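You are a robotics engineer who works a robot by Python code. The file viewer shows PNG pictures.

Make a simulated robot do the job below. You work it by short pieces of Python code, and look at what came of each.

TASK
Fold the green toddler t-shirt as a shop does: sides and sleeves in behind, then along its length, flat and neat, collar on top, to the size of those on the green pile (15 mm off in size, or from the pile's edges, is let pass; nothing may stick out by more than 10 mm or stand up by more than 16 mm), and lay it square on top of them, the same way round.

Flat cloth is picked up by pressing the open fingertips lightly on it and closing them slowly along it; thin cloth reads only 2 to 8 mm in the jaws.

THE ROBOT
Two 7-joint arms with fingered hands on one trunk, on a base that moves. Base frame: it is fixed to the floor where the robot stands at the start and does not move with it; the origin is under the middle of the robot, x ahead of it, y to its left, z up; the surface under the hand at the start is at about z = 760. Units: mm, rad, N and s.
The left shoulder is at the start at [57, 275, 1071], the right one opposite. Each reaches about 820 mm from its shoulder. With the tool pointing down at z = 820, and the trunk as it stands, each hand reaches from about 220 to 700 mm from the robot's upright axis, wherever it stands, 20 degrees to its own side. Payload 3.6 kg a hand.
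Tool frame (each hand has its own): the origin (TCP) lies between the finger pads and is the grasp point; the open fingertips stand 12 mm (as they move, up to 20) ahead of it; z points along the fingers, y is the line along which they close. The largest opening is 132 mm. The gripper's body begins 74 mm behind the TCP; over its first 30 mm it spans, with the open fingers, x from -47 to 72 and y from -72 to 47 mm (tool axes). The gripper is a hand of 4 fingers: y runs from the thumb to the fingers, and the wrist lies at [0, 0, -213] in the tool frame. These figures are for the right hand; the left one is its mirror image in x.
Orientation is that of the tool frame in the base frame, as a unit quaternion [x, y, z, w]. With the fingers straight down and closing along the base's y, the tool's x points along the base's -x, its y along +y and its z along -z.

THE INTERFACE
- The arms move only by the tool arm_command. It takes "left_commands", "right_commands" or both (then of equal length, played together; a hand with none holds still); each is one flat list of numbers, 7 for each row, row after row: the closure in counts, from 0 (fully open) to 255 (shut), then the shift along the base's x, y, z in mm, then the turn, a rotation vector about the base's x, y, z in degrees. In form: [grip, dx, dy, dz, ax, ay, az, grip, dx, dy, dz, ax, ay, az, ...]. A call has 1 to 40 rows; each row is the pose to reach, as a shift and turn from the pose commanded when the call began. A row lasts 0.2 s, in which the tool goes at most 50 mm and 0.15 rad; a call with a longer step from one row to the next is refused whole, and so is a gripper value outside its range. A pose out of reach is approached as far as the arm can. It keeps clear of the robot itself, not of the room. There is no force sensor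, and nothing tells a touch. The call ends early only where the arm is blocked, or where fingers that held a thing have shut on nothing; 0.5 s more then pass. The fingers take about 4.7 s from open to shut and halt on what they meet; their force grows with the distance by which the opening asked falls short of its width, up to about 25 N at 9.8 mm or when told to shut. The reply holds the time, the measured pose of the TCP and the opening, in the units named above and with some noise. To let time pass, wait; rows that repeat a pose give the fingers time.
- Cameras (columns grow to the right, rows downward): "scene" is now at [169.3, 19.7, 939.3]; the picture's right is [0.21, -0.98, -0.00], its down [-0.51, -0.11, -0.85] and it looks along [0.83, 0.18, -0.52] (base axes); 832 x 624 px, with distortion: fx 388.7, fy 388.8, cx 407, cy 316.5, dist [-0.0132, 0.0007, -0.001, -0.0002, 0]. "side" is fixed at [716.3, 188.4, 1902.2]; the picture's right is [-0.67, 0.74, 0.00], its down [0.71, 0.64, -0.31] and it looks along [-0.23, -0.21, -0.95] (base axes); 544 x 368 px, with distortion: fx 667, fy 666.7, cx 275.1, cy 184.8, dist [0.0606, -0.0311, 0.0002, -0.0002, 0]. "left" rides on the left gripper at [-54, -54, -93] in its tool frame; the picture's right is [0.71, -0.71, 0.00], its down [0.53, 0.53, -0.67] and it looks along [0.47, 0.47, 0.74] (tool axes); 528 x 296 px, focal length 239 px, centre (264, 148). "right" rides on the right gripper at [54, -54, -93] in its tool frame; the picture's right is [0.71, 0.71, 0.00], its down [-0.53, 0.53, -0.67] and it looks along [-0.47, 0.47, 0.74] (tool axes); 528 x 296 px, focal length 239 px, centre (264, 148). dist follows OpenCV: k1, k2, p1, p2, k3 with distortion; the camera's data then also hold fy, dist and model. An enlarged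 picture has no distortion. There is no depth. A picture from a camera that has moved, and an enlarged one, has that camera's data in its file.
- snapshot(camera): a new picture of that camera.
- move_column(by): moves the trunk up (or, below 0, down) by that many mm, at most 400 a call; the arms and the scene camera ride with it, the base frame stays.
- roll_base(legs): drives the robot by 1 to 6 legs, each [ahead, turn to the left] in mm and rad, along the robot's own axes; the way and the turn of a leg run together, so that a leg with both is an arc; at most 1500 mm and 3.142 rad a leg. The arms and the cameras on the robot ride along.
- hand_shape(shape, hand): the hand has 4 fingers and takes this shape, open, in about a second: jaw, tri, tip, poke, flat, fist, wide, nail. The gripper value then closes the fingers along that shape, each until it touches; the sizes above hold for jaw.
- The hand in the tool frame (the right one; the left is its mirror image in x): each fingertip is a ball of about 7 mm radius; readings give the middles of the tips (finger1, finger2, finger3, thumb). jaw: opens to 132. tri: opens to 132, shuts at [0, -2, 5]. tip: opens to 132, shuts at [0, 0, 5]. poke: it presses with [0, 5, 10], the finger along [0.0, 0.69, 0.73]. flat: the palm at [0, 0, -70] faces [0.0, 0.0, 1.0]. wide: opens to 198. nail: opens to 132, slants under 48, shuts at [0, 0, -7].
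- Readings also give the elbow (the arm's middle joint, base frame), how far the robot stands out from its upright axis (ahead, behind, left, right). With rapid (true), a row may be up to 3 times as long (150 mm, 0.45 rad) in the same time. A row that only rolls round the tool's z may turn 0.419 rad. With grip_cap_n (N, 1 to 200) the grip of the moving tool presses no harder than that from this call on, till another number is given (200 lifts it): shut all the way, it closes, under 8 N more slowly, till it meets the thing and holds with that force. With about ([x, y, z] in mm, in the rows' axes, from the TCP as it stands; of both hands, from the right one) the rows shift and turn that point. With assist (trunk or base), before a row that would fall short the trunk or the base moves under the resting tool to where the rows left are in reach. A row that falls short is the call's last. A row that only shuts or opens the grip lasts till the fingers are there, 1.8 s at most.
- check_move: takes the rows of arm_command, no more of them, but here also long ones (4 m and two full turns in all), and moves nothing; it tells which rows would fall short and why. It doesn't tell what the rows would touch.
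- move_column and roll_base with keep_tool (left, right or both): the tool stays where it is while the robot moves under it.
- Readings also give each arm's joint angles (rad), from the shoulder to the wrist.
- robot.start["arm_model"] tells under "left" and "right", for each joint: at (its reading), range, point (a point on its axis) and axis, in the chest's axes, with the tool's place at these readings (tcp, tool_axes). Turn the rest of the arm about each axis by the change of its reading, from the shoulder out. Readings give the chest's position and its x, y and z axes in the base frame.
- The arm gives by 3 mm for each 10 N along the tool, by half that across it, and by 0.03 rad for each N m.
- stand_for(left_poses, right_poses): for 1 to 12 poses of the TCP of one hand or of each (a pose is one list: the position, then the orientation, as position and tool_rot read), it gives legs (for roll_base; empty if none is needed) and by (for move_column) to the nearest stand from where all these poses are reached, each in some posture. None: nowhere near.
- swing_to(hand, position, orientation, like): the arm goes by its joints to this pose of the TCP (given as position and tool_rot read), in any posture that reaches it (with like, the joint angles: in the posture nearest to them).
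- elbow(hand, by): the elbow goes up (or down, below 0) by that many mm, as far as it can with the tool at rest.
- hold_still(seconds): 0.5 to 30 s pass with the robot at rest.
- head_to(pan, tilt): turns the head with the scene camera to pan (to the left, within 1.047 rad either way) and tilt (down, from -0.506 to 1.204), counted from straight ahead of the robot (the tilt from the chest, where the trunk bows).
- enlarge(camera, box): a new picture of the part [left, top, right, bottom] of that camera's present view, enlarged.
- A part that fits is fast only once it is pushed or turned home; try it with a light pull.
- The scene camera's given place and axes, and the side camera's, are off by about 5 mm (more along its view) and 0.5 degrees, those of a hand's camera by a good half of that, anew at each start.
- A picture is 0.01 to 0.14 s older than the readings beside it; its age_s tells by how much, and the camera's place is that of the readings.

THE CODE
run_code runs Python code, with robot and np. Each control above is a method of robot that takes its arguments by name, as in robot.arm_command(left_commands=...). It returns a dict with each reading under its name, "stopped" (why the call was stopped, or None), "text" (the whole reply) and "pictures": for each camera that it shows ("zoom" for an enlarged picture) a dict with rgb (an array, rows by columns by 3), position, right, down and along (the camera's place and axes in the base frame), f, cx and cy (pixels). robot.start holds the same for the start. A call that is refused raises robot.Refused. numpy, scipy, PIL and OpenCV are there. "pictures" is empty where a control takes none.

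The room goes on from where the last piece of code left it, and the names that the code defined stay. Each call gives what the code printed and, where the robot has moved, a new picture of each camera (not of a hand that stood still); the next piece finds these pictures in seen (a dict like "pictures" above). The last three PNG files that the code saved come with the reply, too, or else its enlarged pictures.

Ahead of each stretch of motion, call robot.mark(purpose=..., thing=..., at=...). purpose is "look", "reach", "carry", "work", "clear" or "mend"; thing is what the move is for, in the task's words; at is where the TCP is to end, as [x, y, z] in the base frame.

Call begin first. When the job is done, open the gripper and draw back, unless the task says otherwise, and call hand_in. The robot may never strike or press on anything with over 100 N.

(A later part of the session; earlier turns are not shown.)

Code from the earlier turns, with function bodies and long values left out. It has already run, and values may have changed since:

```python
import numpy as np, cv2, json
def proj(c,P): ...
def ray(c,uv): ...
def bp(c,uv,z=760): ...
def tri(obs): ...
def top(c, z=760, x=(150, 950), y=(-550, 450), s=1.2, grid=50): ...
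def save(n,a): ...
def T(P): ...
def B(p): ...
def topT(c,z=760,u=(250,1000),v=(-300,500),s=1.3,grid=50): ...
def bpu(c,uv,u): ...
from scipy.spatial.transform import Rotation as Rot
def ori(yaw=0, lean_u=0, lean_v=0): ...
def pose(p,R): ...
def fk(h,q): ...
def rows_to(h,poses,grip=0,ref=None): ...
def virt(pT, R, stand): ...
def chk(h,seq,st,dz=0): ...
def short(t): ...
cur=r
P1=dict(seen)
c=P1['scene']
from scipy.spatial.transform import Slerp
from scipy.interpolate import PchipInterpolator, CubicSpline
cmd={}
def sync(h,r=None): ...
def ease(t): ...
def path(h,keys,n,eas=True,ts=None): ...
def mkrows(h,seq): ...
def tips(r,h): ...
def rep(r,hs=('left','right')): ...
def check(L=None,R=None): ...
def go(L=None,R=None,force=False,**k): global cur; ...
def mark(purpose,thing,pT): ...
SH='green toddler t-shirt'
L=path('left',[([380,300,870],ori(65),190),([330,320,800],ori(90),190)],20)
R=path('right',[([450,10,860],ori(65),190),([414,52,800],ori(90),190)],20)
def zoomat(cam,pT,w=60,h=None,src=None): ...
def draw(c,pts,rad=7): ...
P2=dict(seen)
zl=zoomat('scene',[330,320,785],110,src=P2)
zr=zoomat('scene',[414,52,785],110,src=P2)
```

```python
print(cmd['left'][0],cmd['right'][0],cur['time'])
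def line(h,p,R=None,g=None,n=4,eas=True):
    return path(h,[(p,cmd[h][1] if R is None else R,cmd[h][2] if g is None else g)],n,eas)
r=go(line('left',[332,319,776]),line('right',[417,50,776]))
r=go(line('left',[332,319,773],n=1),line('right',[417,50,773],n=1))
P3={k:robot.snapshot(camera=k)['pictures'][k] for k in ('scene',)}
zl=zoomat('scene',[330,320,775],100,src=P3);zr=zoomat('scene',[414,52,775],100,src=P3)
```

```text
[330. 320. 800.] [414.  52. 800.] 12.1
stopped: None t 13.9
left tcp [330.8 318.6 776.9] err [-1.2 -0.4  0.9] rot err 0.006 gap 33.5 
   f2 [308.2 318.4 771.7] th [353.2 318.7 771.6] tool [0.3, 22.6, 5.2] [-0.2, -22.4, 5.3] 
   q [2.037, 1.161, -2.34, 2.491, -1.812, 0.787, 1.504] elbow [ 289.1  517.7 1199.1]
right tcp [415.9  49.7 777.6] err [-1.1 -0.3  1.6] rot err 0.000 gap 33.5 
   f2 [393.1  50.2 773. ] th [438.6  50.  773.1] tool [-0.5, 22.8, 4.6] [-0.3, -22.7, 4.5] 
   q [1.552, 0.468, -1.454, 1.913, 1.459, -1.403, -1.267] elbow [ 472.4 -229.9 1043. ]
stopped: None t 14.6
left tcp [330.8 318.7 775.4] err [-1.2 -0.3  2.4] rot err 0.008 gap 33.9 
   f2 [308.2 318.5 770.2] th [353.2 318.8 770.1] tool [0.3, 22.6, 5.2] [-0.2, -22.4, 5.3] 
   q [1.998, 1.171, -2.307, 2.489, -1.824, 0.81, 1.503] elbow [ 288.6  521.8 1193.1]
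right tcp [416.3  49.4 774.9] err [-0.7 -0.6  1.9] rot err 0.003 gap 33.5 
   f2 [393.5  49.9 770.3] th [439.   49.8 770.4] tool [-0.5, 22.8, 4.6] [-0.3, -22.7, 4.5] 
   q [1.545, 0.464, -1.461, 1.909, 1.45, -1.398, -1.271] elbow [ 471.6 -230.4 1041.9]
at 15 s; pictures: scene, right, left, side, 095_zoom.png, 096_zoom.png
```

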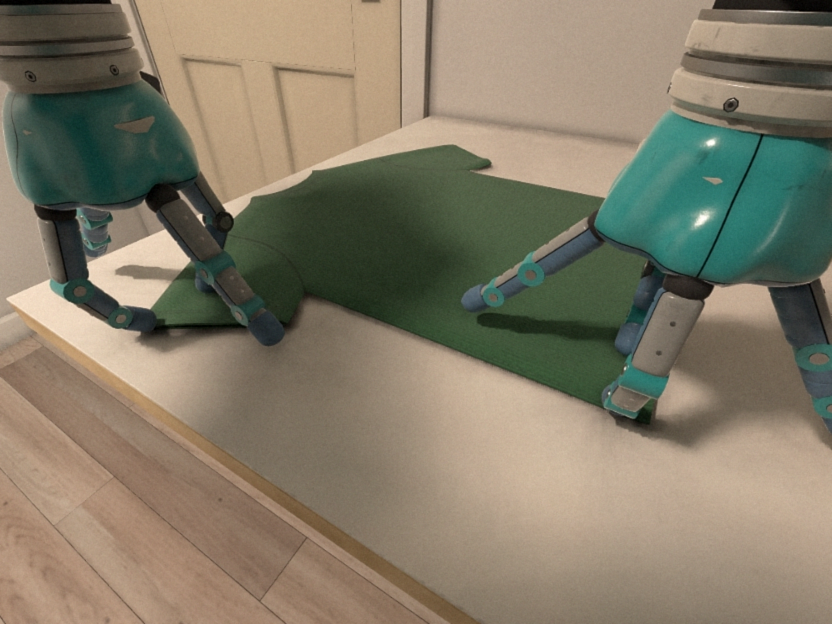

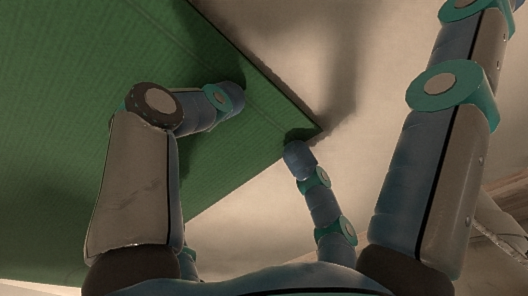

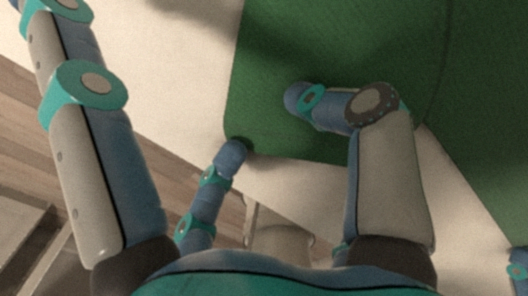

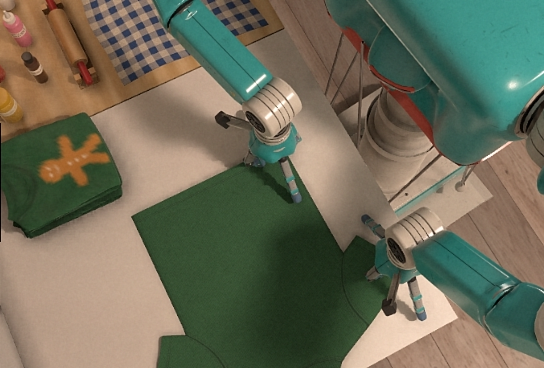

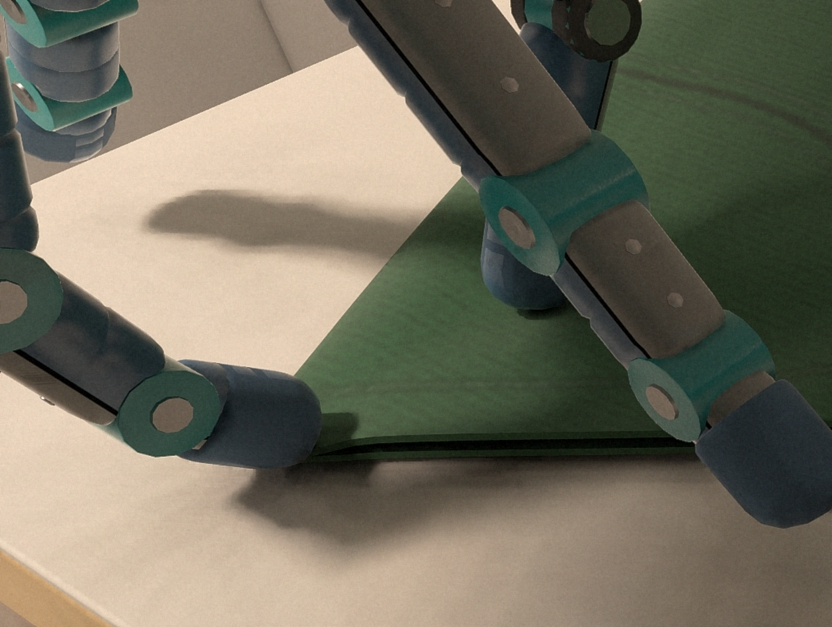

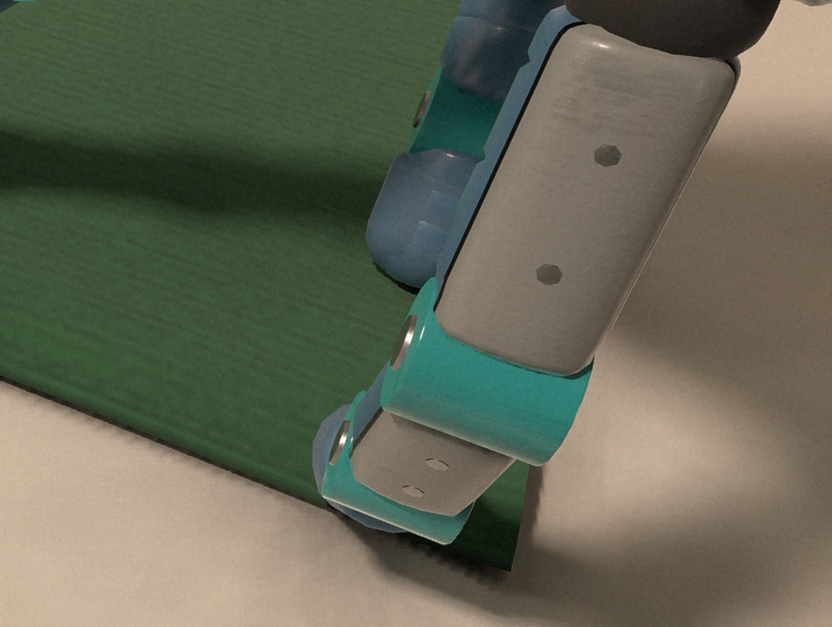

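```python
mark('work',SH,[344,319,772])
def pinch(p0,d,R,g0,n=8):
    p0=np.array(p0,float);d=np.array(d,float)
    s=[(p0,R,g0)]
    for i in range(1,n+1): s.append((p0+d*i/n,R,g0+(255-g0)*i/n))
    s+= [s[-1]]*2
    return s
r=go(pinch([332,319,772],[12,0,0],ori(90),190),pinch([417,50,771.3],[12,0,0],ori(90),190))
P3={k:robot.snapshot(camera=k)['pictures'][k] for k in ('scene',)}
zl=zoomat('scene',[340,320,775],100,src=P3);zr=zoomat('scene',[424,52,775],100,src=P3)
```

```text
stopped: None t 17.0
left tcp [342.6 318.4 774. ] err [-1.4 -0.6  2. ] rot err 0.006 gap 10.5 
   f2 [337.9 318.1 772.7] th [350.4 317.8 771.2] tool [0.3, 4.7, 1.3] [0.6, -7.8, 2.8] 
   q [1.936, 1.196, -2.22, 2.449, -1.782, 0.862, 1.443] elbow [ 286.8  529.6 1179.9]
right tcp [428.1  49.  773.1] err [-0.9 -1.   1.8] rot err 0.000 gap 9.4 
   f2 [423.9  48.8 772.1] th [435.5  49.2 769.9] tool [0.2, 4.2, 1.0] [-0.2, -7.4, 3.2] 
   q [1.541, 0.471, -1.459, 1.874, 1.457, -1.395, -1.312] elbow [ 472.2 -232.4 1041. ]
at 17 s; pictures: scene, right, left, side, 101_zoom.png, 102_zoom.png
```

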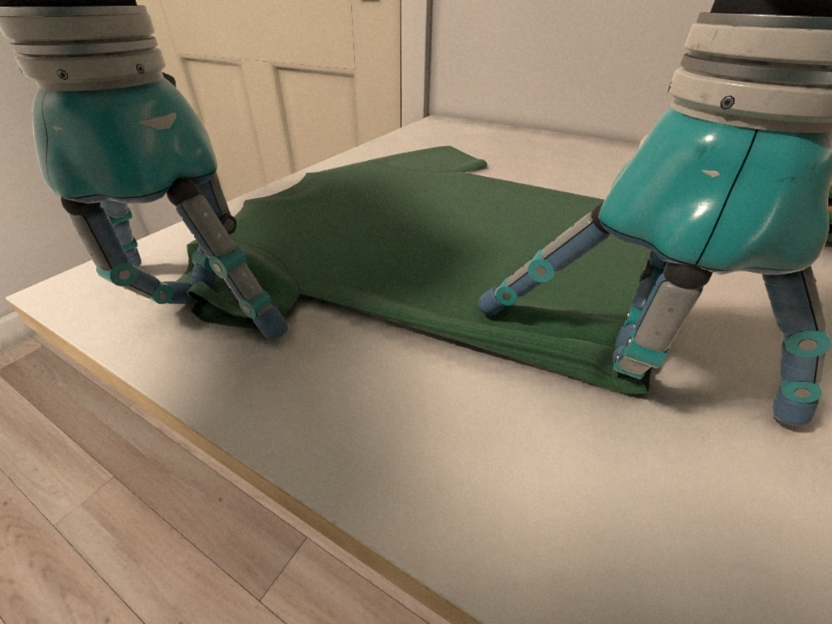

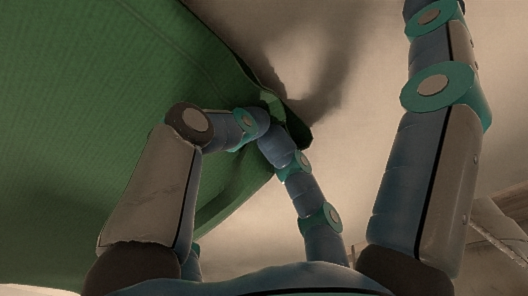

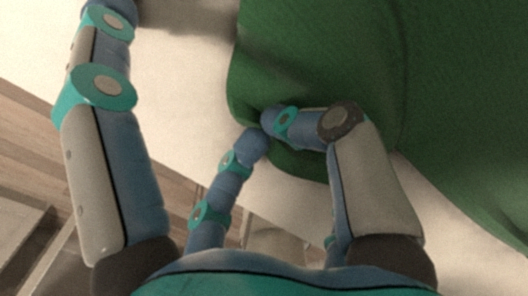

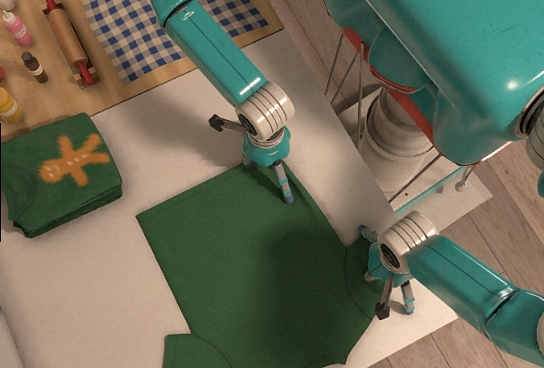

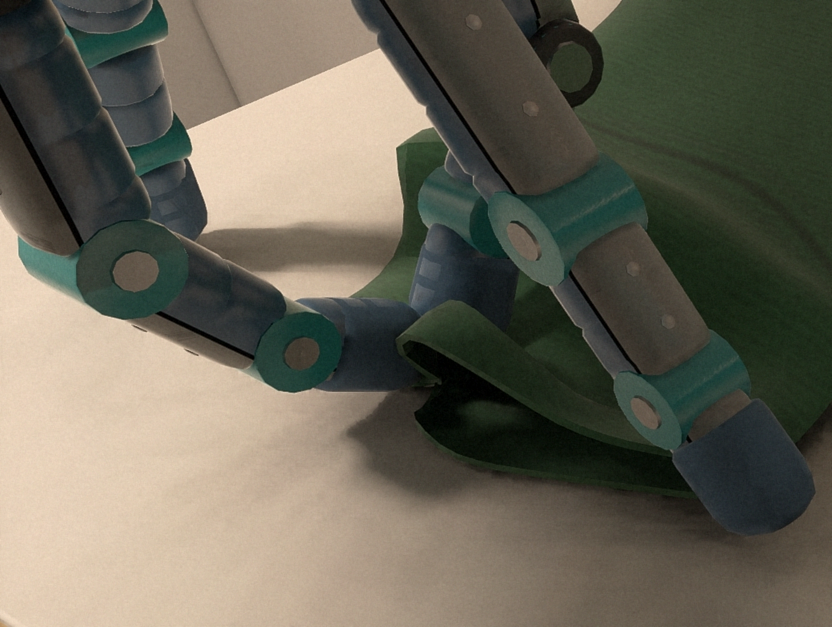

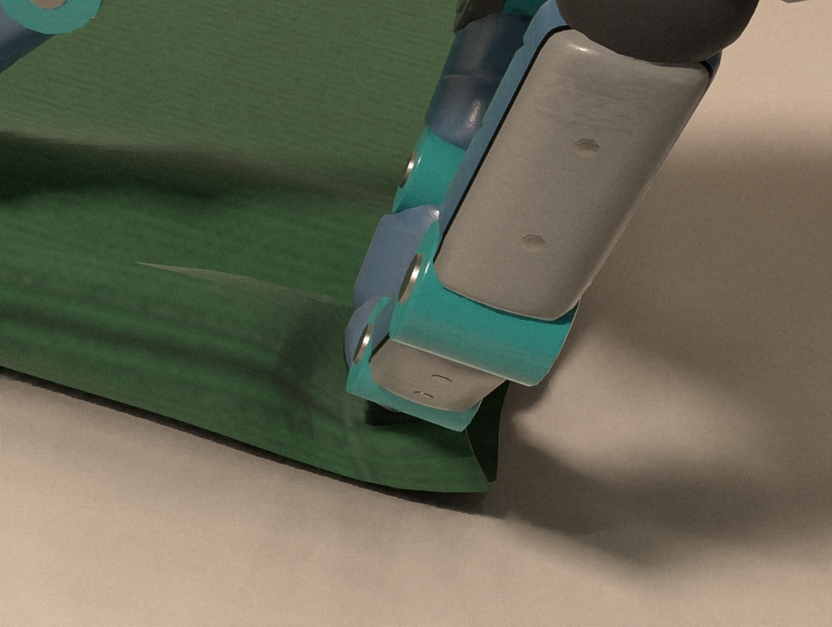

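```python
P4=dict(seen)
for h in ('left','right'): print(cur[h+'_fingertips'],tips(cur,h))
a=robot.enlarge(camera='left',box=[170,70,350,190])['pictures']['zoom']
b=robot.enlarge(camera='right',box=[180,70,360,190])['pictures']['zoom']
save('a.png',cv2.resize(np.vstack([a['rgb'],b['rgb']]),None,fx=1.8,fy=1.8,interpolation=cv2.INTER_CUBIC))
save('b.png',topT(P4['scene'],z=763,u=(250,850),v=(-50,480),s=1.6))
save('c.png',topT(P4['side'],z=763,u=(250,850),v=(-50,480),s=1.6))
```

```text
[[-75.2, -0.2, 3.7], [0.3, 4.7, 1.3], [81.8, 0.7, 1.7], [0.6, -7.8, 2.8]] [[343.1 393.6 769.9]
 [337.9 318.1 772.7]
 [341.7 236.6 772.8]
 [350.4 317.8 771.2]]
[[77.1, -0.1, 2.9], [0.2, 4.2, 1.0], [-84.8, 0.0, 0.2], [-0.2, -7.4, 3.2]] [[428.2 -28.1 770.2]
 [423.9  48.8 772.1]
 [428.1 133.8 772.9]
 [435.5  49.2 769.9]]
at 17 s; pictures: a.png, b.png, c.png
```

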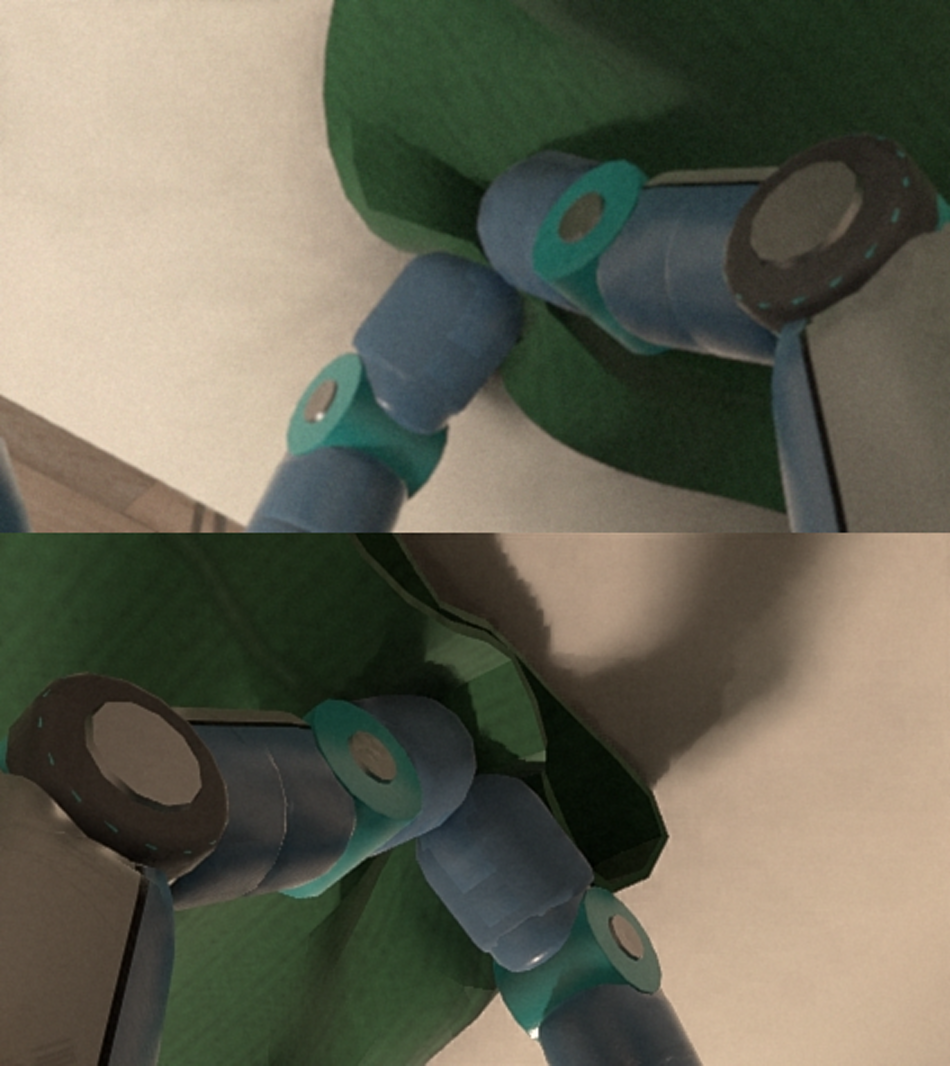

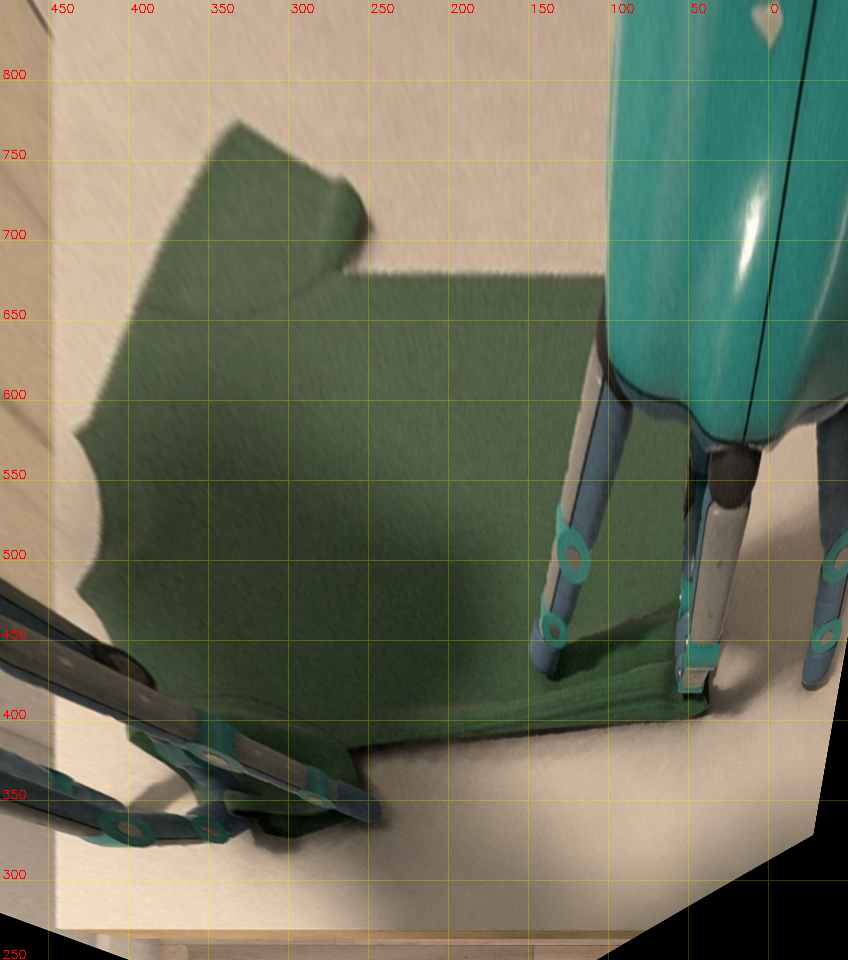

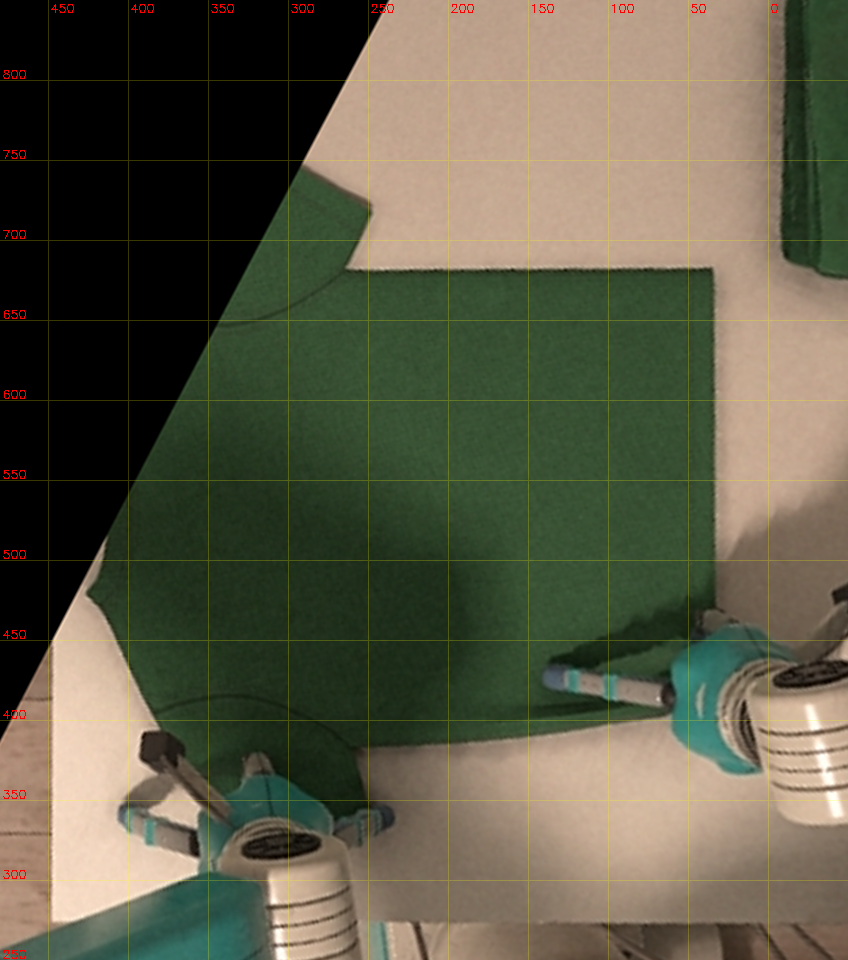

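```python
mark('work',SH,[554,319,785])
def arc(u0,u1,v0,v1,z0,z1,hgt,th0,th1,n,l0,l1,yaw=90,g=255,lv0=0,lv1=0):
    s=np.arange(1,n+1)/n; s=0.65*ease(s)+0.35*s
    out=[]
    for th in np.radians(th0+(th1-th0)*s):
        f=(1-np.cos(th))/2; k=th/np.pi
        out.append((np.array([u0+(u1-u0)*f,v0+(v1-v0)*k,z0+(z1-z0)*k+hgt*np.sin(th)]),ori(yaw,l0+(l1-l0)*k,lv0+(lv1-lv0)*k),g))
    return out
aL=lambda a,b,n:arc(344,554,319,319,772,785,85,a,b,n,0,-25)
aR=lambda a,b,n:arc(429,485,50,50,771.3,785,28,a,b,n,0,-35)
r=go(aL(0,90,10),aR(0,90,10))
P3={k:robot.snapshot(camera=k)['pictures'][k] for k in ('scene',)}
zl=zoomat('scene',[440,320,830],130,src=P3);zr=zoomat('scene',[450,80,790],130,src=P3)
```

```text
stopped: None t 19.5
left tcp [448.1 318.4 865. ] err [-0.9 -0.6  1.5] rot err 0.005 gap 10.5 
   f2 [443.2 318.1 864.7] th [455.1 317.8 860.6] tool [0.3, 4.7, 1.3] [0.6, -7.8, 2.8] 
   q [2.012, 1.096, -2.009, 1.901, -1.037, 1.223, 0.799] elbow [ 305.6  499.1 1201.9]
right tcp [456.   49.  807.8] err [-1.  -1.   1.6] rot err 0.001 gap 9.4 
   f2 [451.7  48.8 808.1] th [462.1  49.2 802.5] tool [0.2, 4.2, 1.0] [-0.2, -7.4, 3.2] 
   q [1.513, 0.475, -1.326, 1.571, 1.798, -1.518, -1.655] elbow [ 471.5 -235.6 1037. ]
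at 19 s; pictures: scene, right, left, side, 109_zoom.png, 110_zoom.png
```

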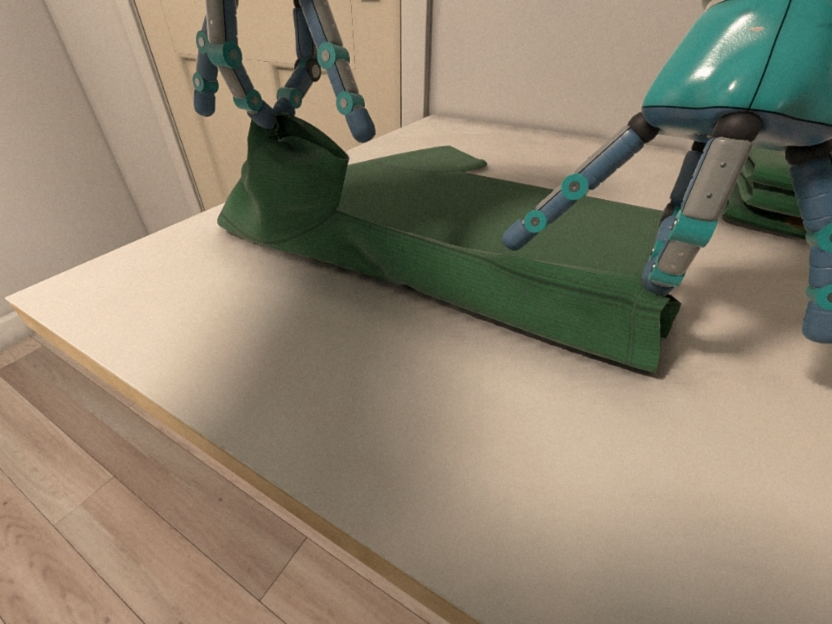

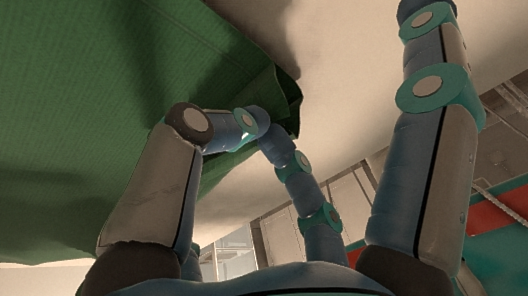

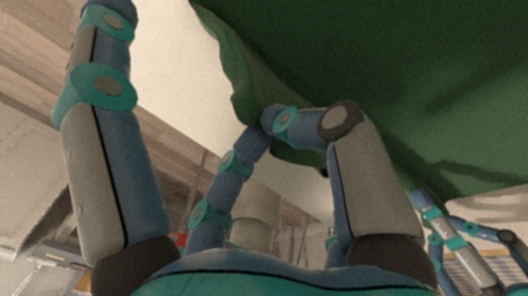

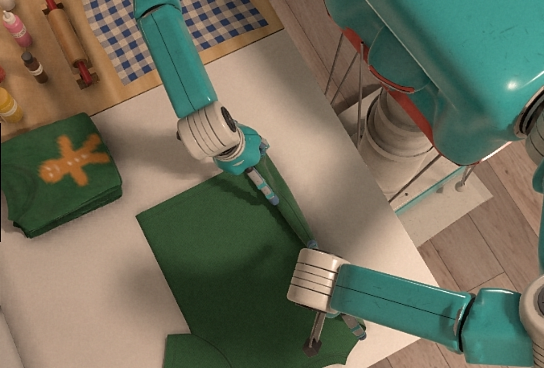

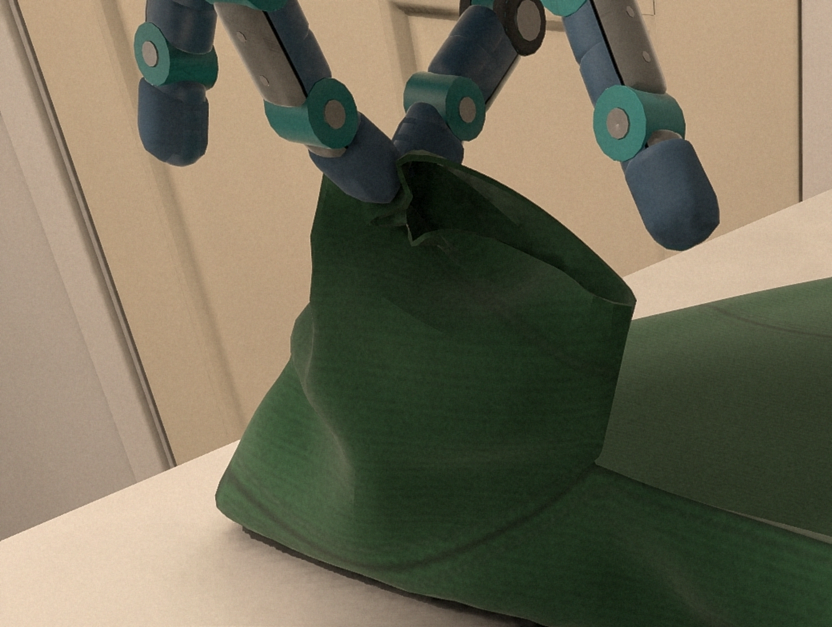

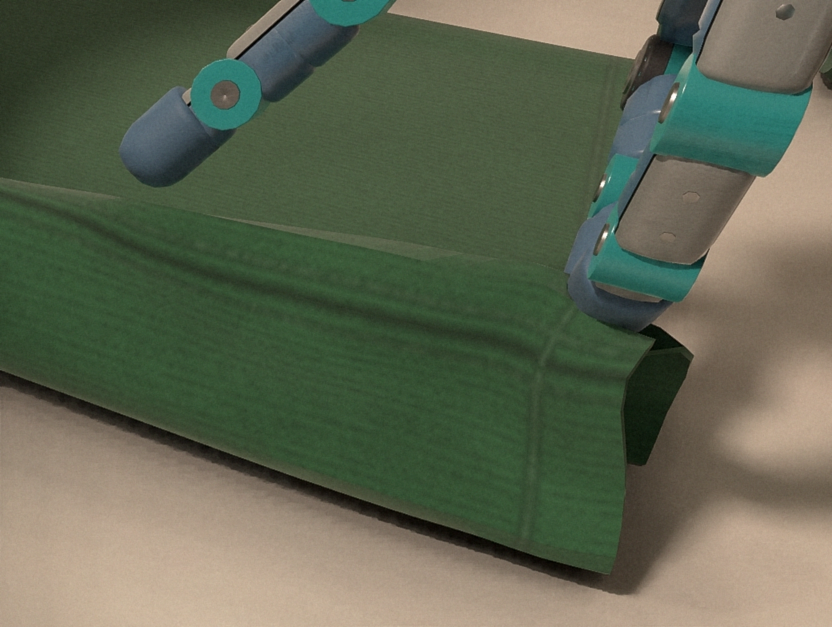

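```python
L=path('left',[([510,319,845],ori(90,-19),255),([554,319,790],ori(90,-25),255)],9)
R=path('right',[([478,50,803],ori(90,-26),255),([495,50,787],ori(90,-32),255)],9)
r=go(L,R)
def snap(*cams): return {k:robot.snapshot(camera=k)['pictures'][k] for k in cams}
P3=snap('scene','side')
zl=zoomat('scene',[500,320,790],120,src=P3);zr=zoomat('scene',[470,70,780],110,src=P3)
save('a.png',zl['rgb']);save('b.png',zr['rgb'])
save('c.png',np.hstack([topT(P3['side'],z=767,u=(380,800),v=(-20,470),s=1.5),topT(P3['scene'],z=764,u=(380,800),v=(-20,470),s=1.5)]))
```

```text
stopped: None t 21.7
left tcp [552.4 319.3 791.3] err [-1.6  0.3  1.3] rot err 0.007 gap 10.5 
   f2 [548.1 318.7 791.9] th [558.3 318.7 785.5] tool [0.6, 4.2, 1.3] [0.6, -7.8, 2.8] 
   q [1.721, 0.66, -1.965, 1.045, -0.873, 1.51, 0.4] elbow [ 390.5  412.3 1099.9]
right tcp [494.5  49.5 789. ] err [-0.5 -0.5  2. ] rot err 0.003 gap 9.4 
   f2 [490.4  49.3 790.4] th [499.1  49.7 782.4] tool [0.2, 4.2, 1.0] [-0.2, -7.4, 3.2] 
   q [1.47, 0.346, -1.314, 1.112, 1.958, -1.676, -1.983] elbow [ 466.3 -201.5 1010. ]
at 22 s; pictures: scene, right, left, side, a.png, b.png, c.png
```

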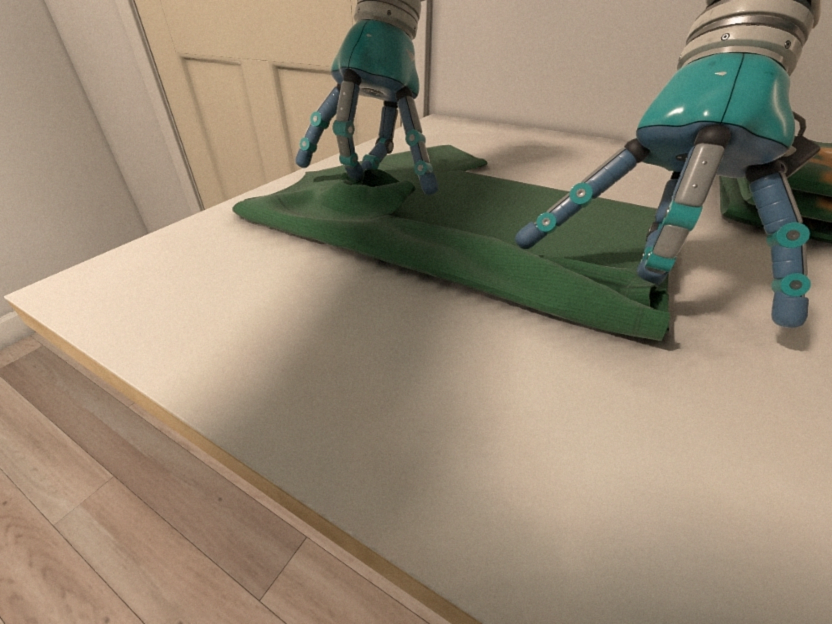

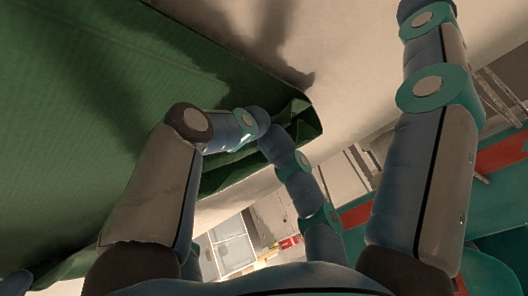

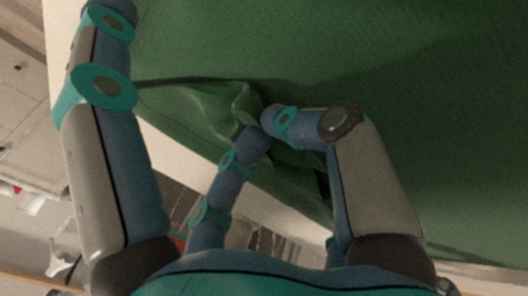

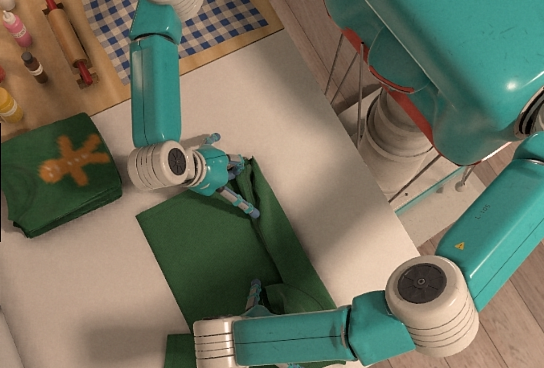

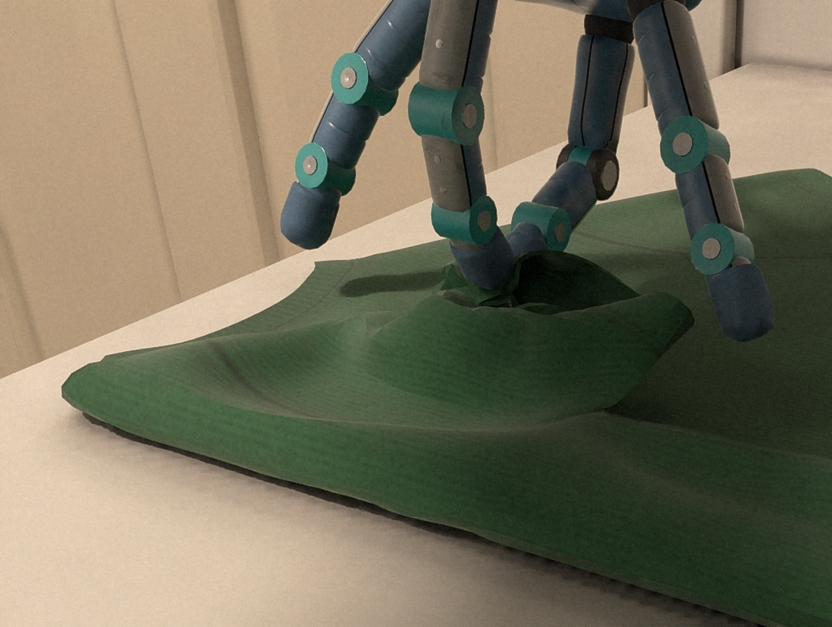

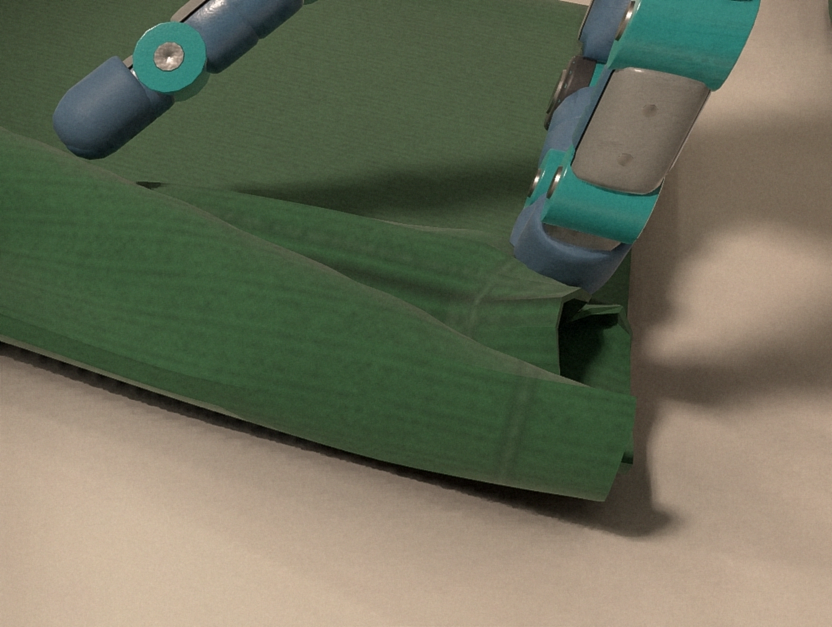

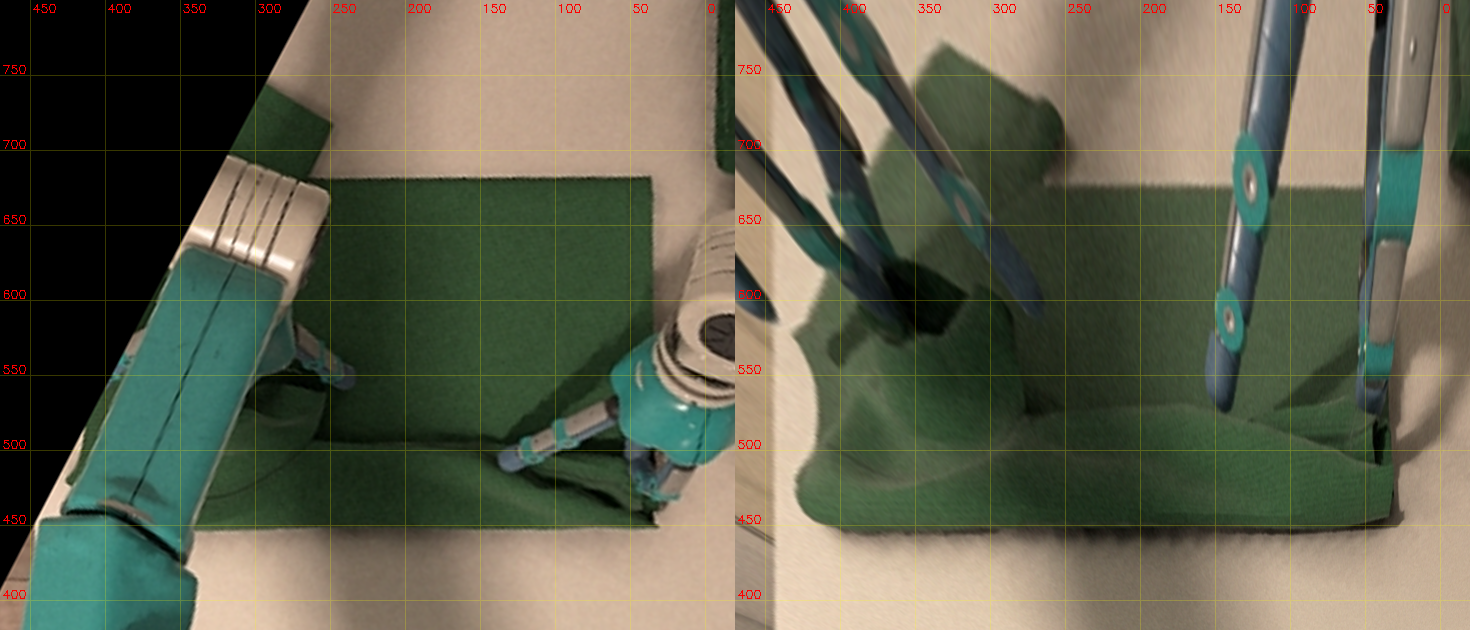

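```python
mark('clear',SH,[620,319,830])
L=path('left',[([560,319,784],ori(90,-22),255),([583,319,784],ori(90,-12),200),([610,319,795],ori(90,-5),200),([630,319,835],ori(90,0),200)],14,ts=[0.15,0.55,0.8,1])
R=path('right',[([501,50,783],ori(90,-28),255),([523,50,783],ori(90,-16),200),([552,50,792],ori(90,-7),200),([585,50,835],ori(90,0),200)],14,ts=[0.15,0.55,0.8,1])
r=go(L,R)
P3=snap('scene','side')
zl=zoomat('scene',[500,320,780],120,src=P3);zr=zoomat('scene',[470,70,780],110,src=P3)
save('a.png',zl['rgb']);save('b.png',zr['rgb'])
save('c.png',np.hstack([topT(P3['side'],z=767,u=(380,800),v=(-20,470),s=1.5),topT(P3['scene'],z=764,u=(380,800),v=(-20,470),s=1.5)]))
```

```text
stopped: None t 25.1
left tcp [629.3 318.7 836.2] err [-0.7 -0.3  1.2] rot err 0.004 gap 29.2 
   f2 [608.7 318.5 831.6] th [650.5 318.8 831.3] tool [0.2, 20.5, 4.7] [-0.2, -21.3, 4.8] 
   q [1.836, 0.756, -1.944, 1.173, -1.047, 1.197, 0.496] elbow [ 376.6  427.4 1144. ]
right tcp [584.1  48.8 836.4] err [-0.9 -1.2  1.4] rot err 0.003 gap 28.1 
   f2 [562.6  48.3 831.7] th [604.7  48.8 831.4] tool [0.4, 21.5, 4.7] [0.0, -20.6, 5.0] 
   q [1.641, 0.457, -1.37, 1.3, 1.627, -1.485, -1.862] elbow [ 472.1 -217.3 1074.2]
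at 25 s; pictures: scene, right, left, side, a.png, b.png, c.png
```

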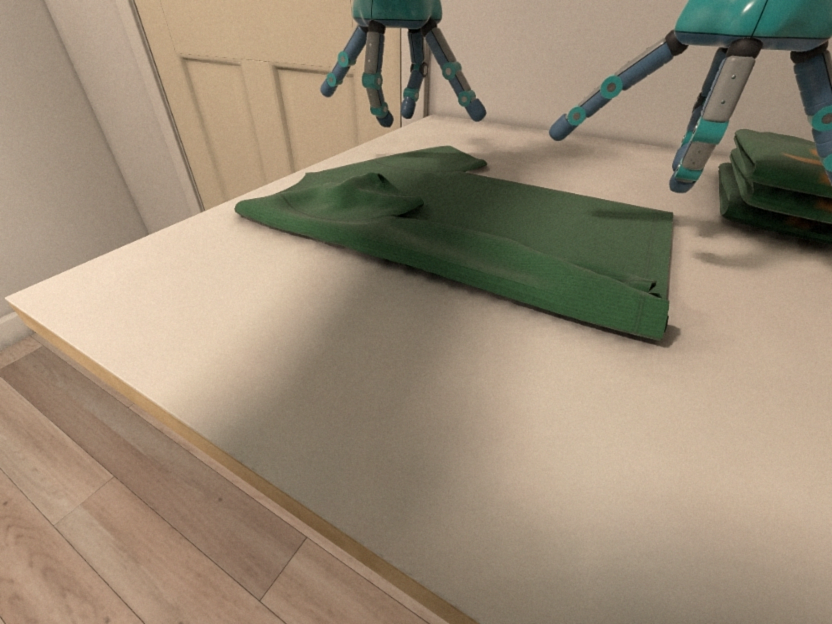

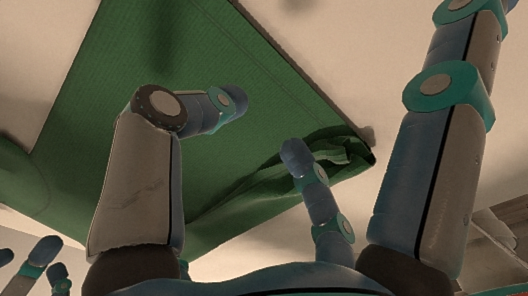

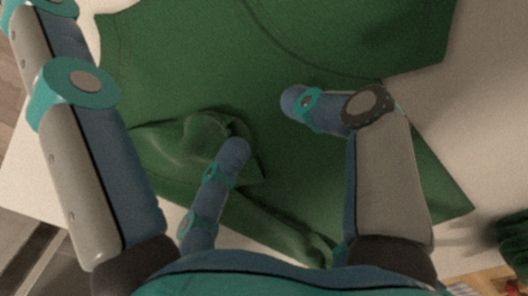

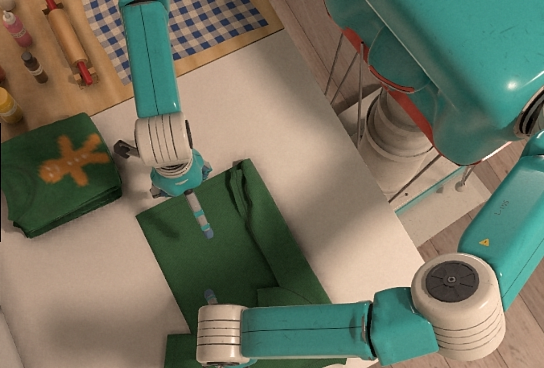

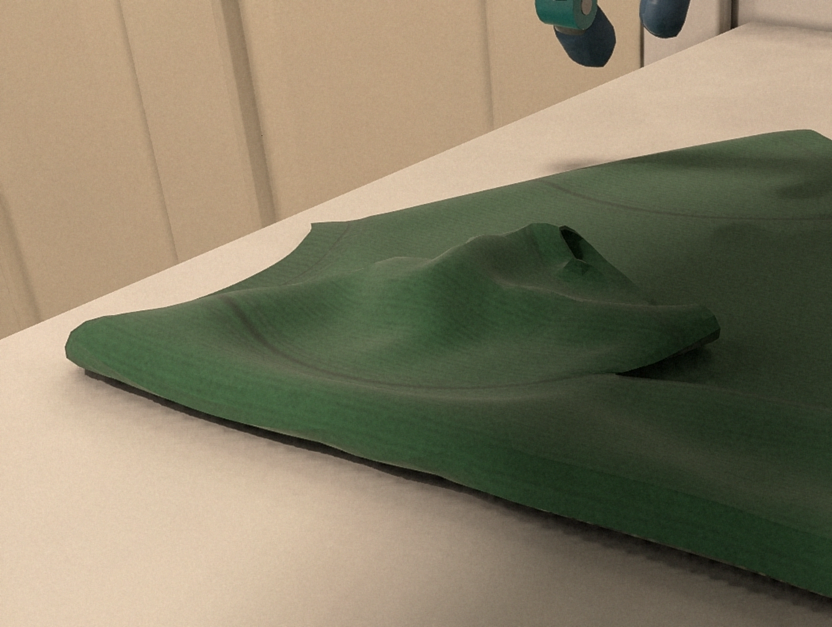

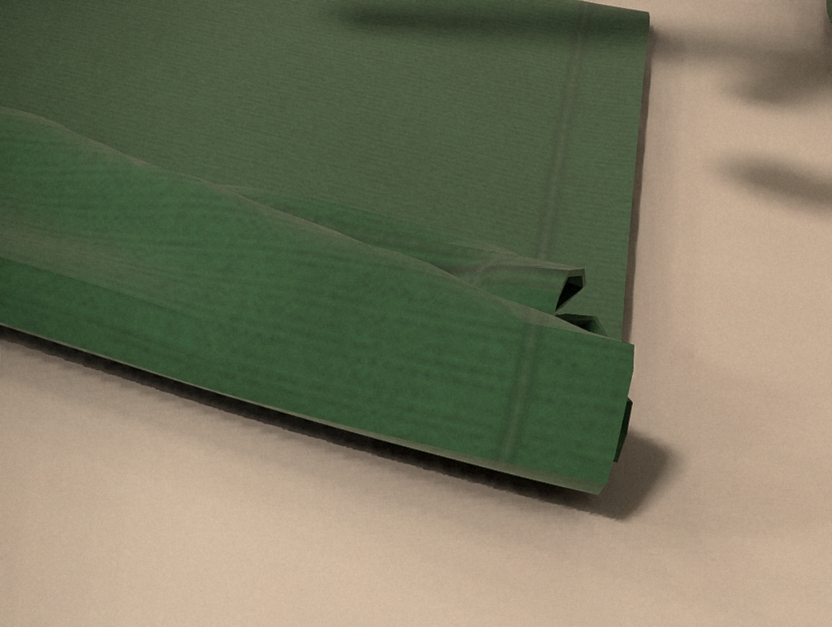

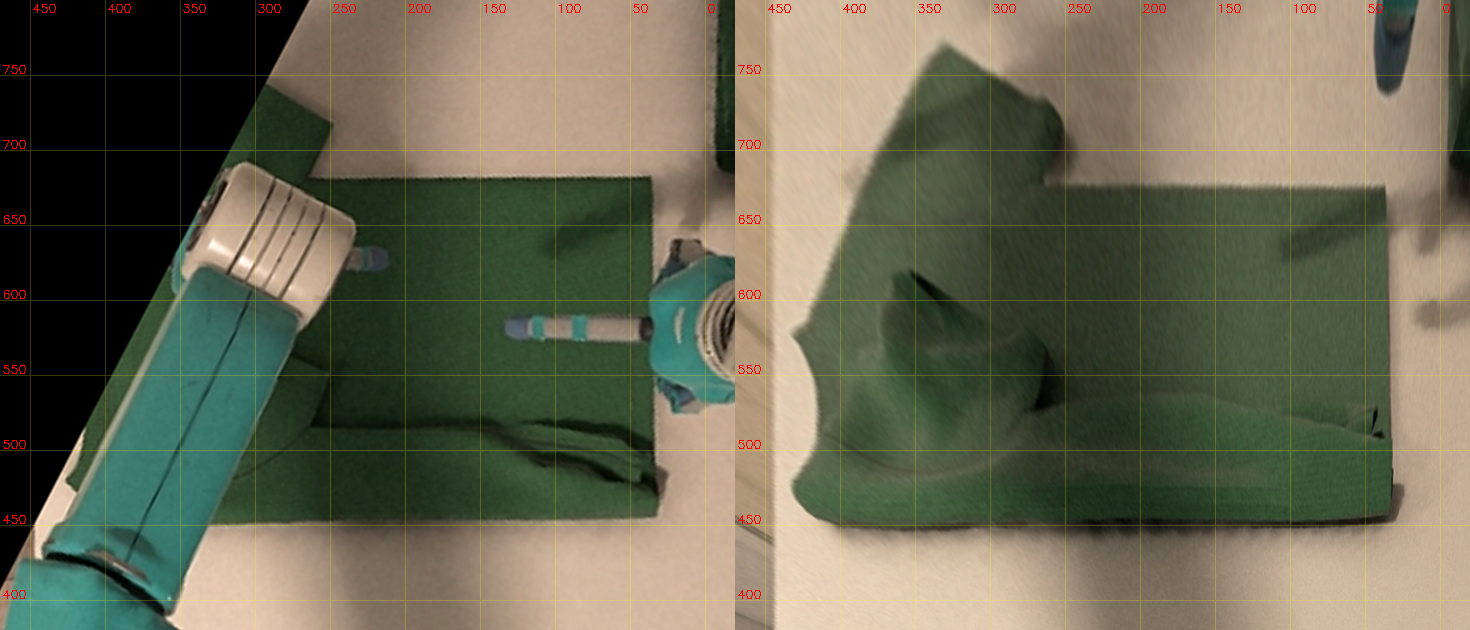

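```python
P5=dict(seen)
a=robot.enlarge(camera='left',box=[110,80,300,220])['pictures']['zoom']
b=robot.enlarge(camera='right',box=[190,100,390,230])['pictures']['zoom']
save('a.png',cv2.resize(np.vstack([a['rgb'],b['rgb']]),None,fx=1.8,fy=1.8,interpolation=cv2.INTER_CUBIC))
z=zoomat('side',[490,110,770],60,src=P5);save('b.png',cv2.resize(z['rgb'],None,fx=2,fy=2,interpolation=cv2.INTER_CUBIC))
save('c.png',np.hstack([topT(P5['left'],z=768,u=(420,800),v=(200,470),s=2.4),topT(P5['right'],z=768,u=(420,800),v=(0,250),s=2.4)]))
```

```text
at 25 s; pictures: a.png, b.png, c.png
```

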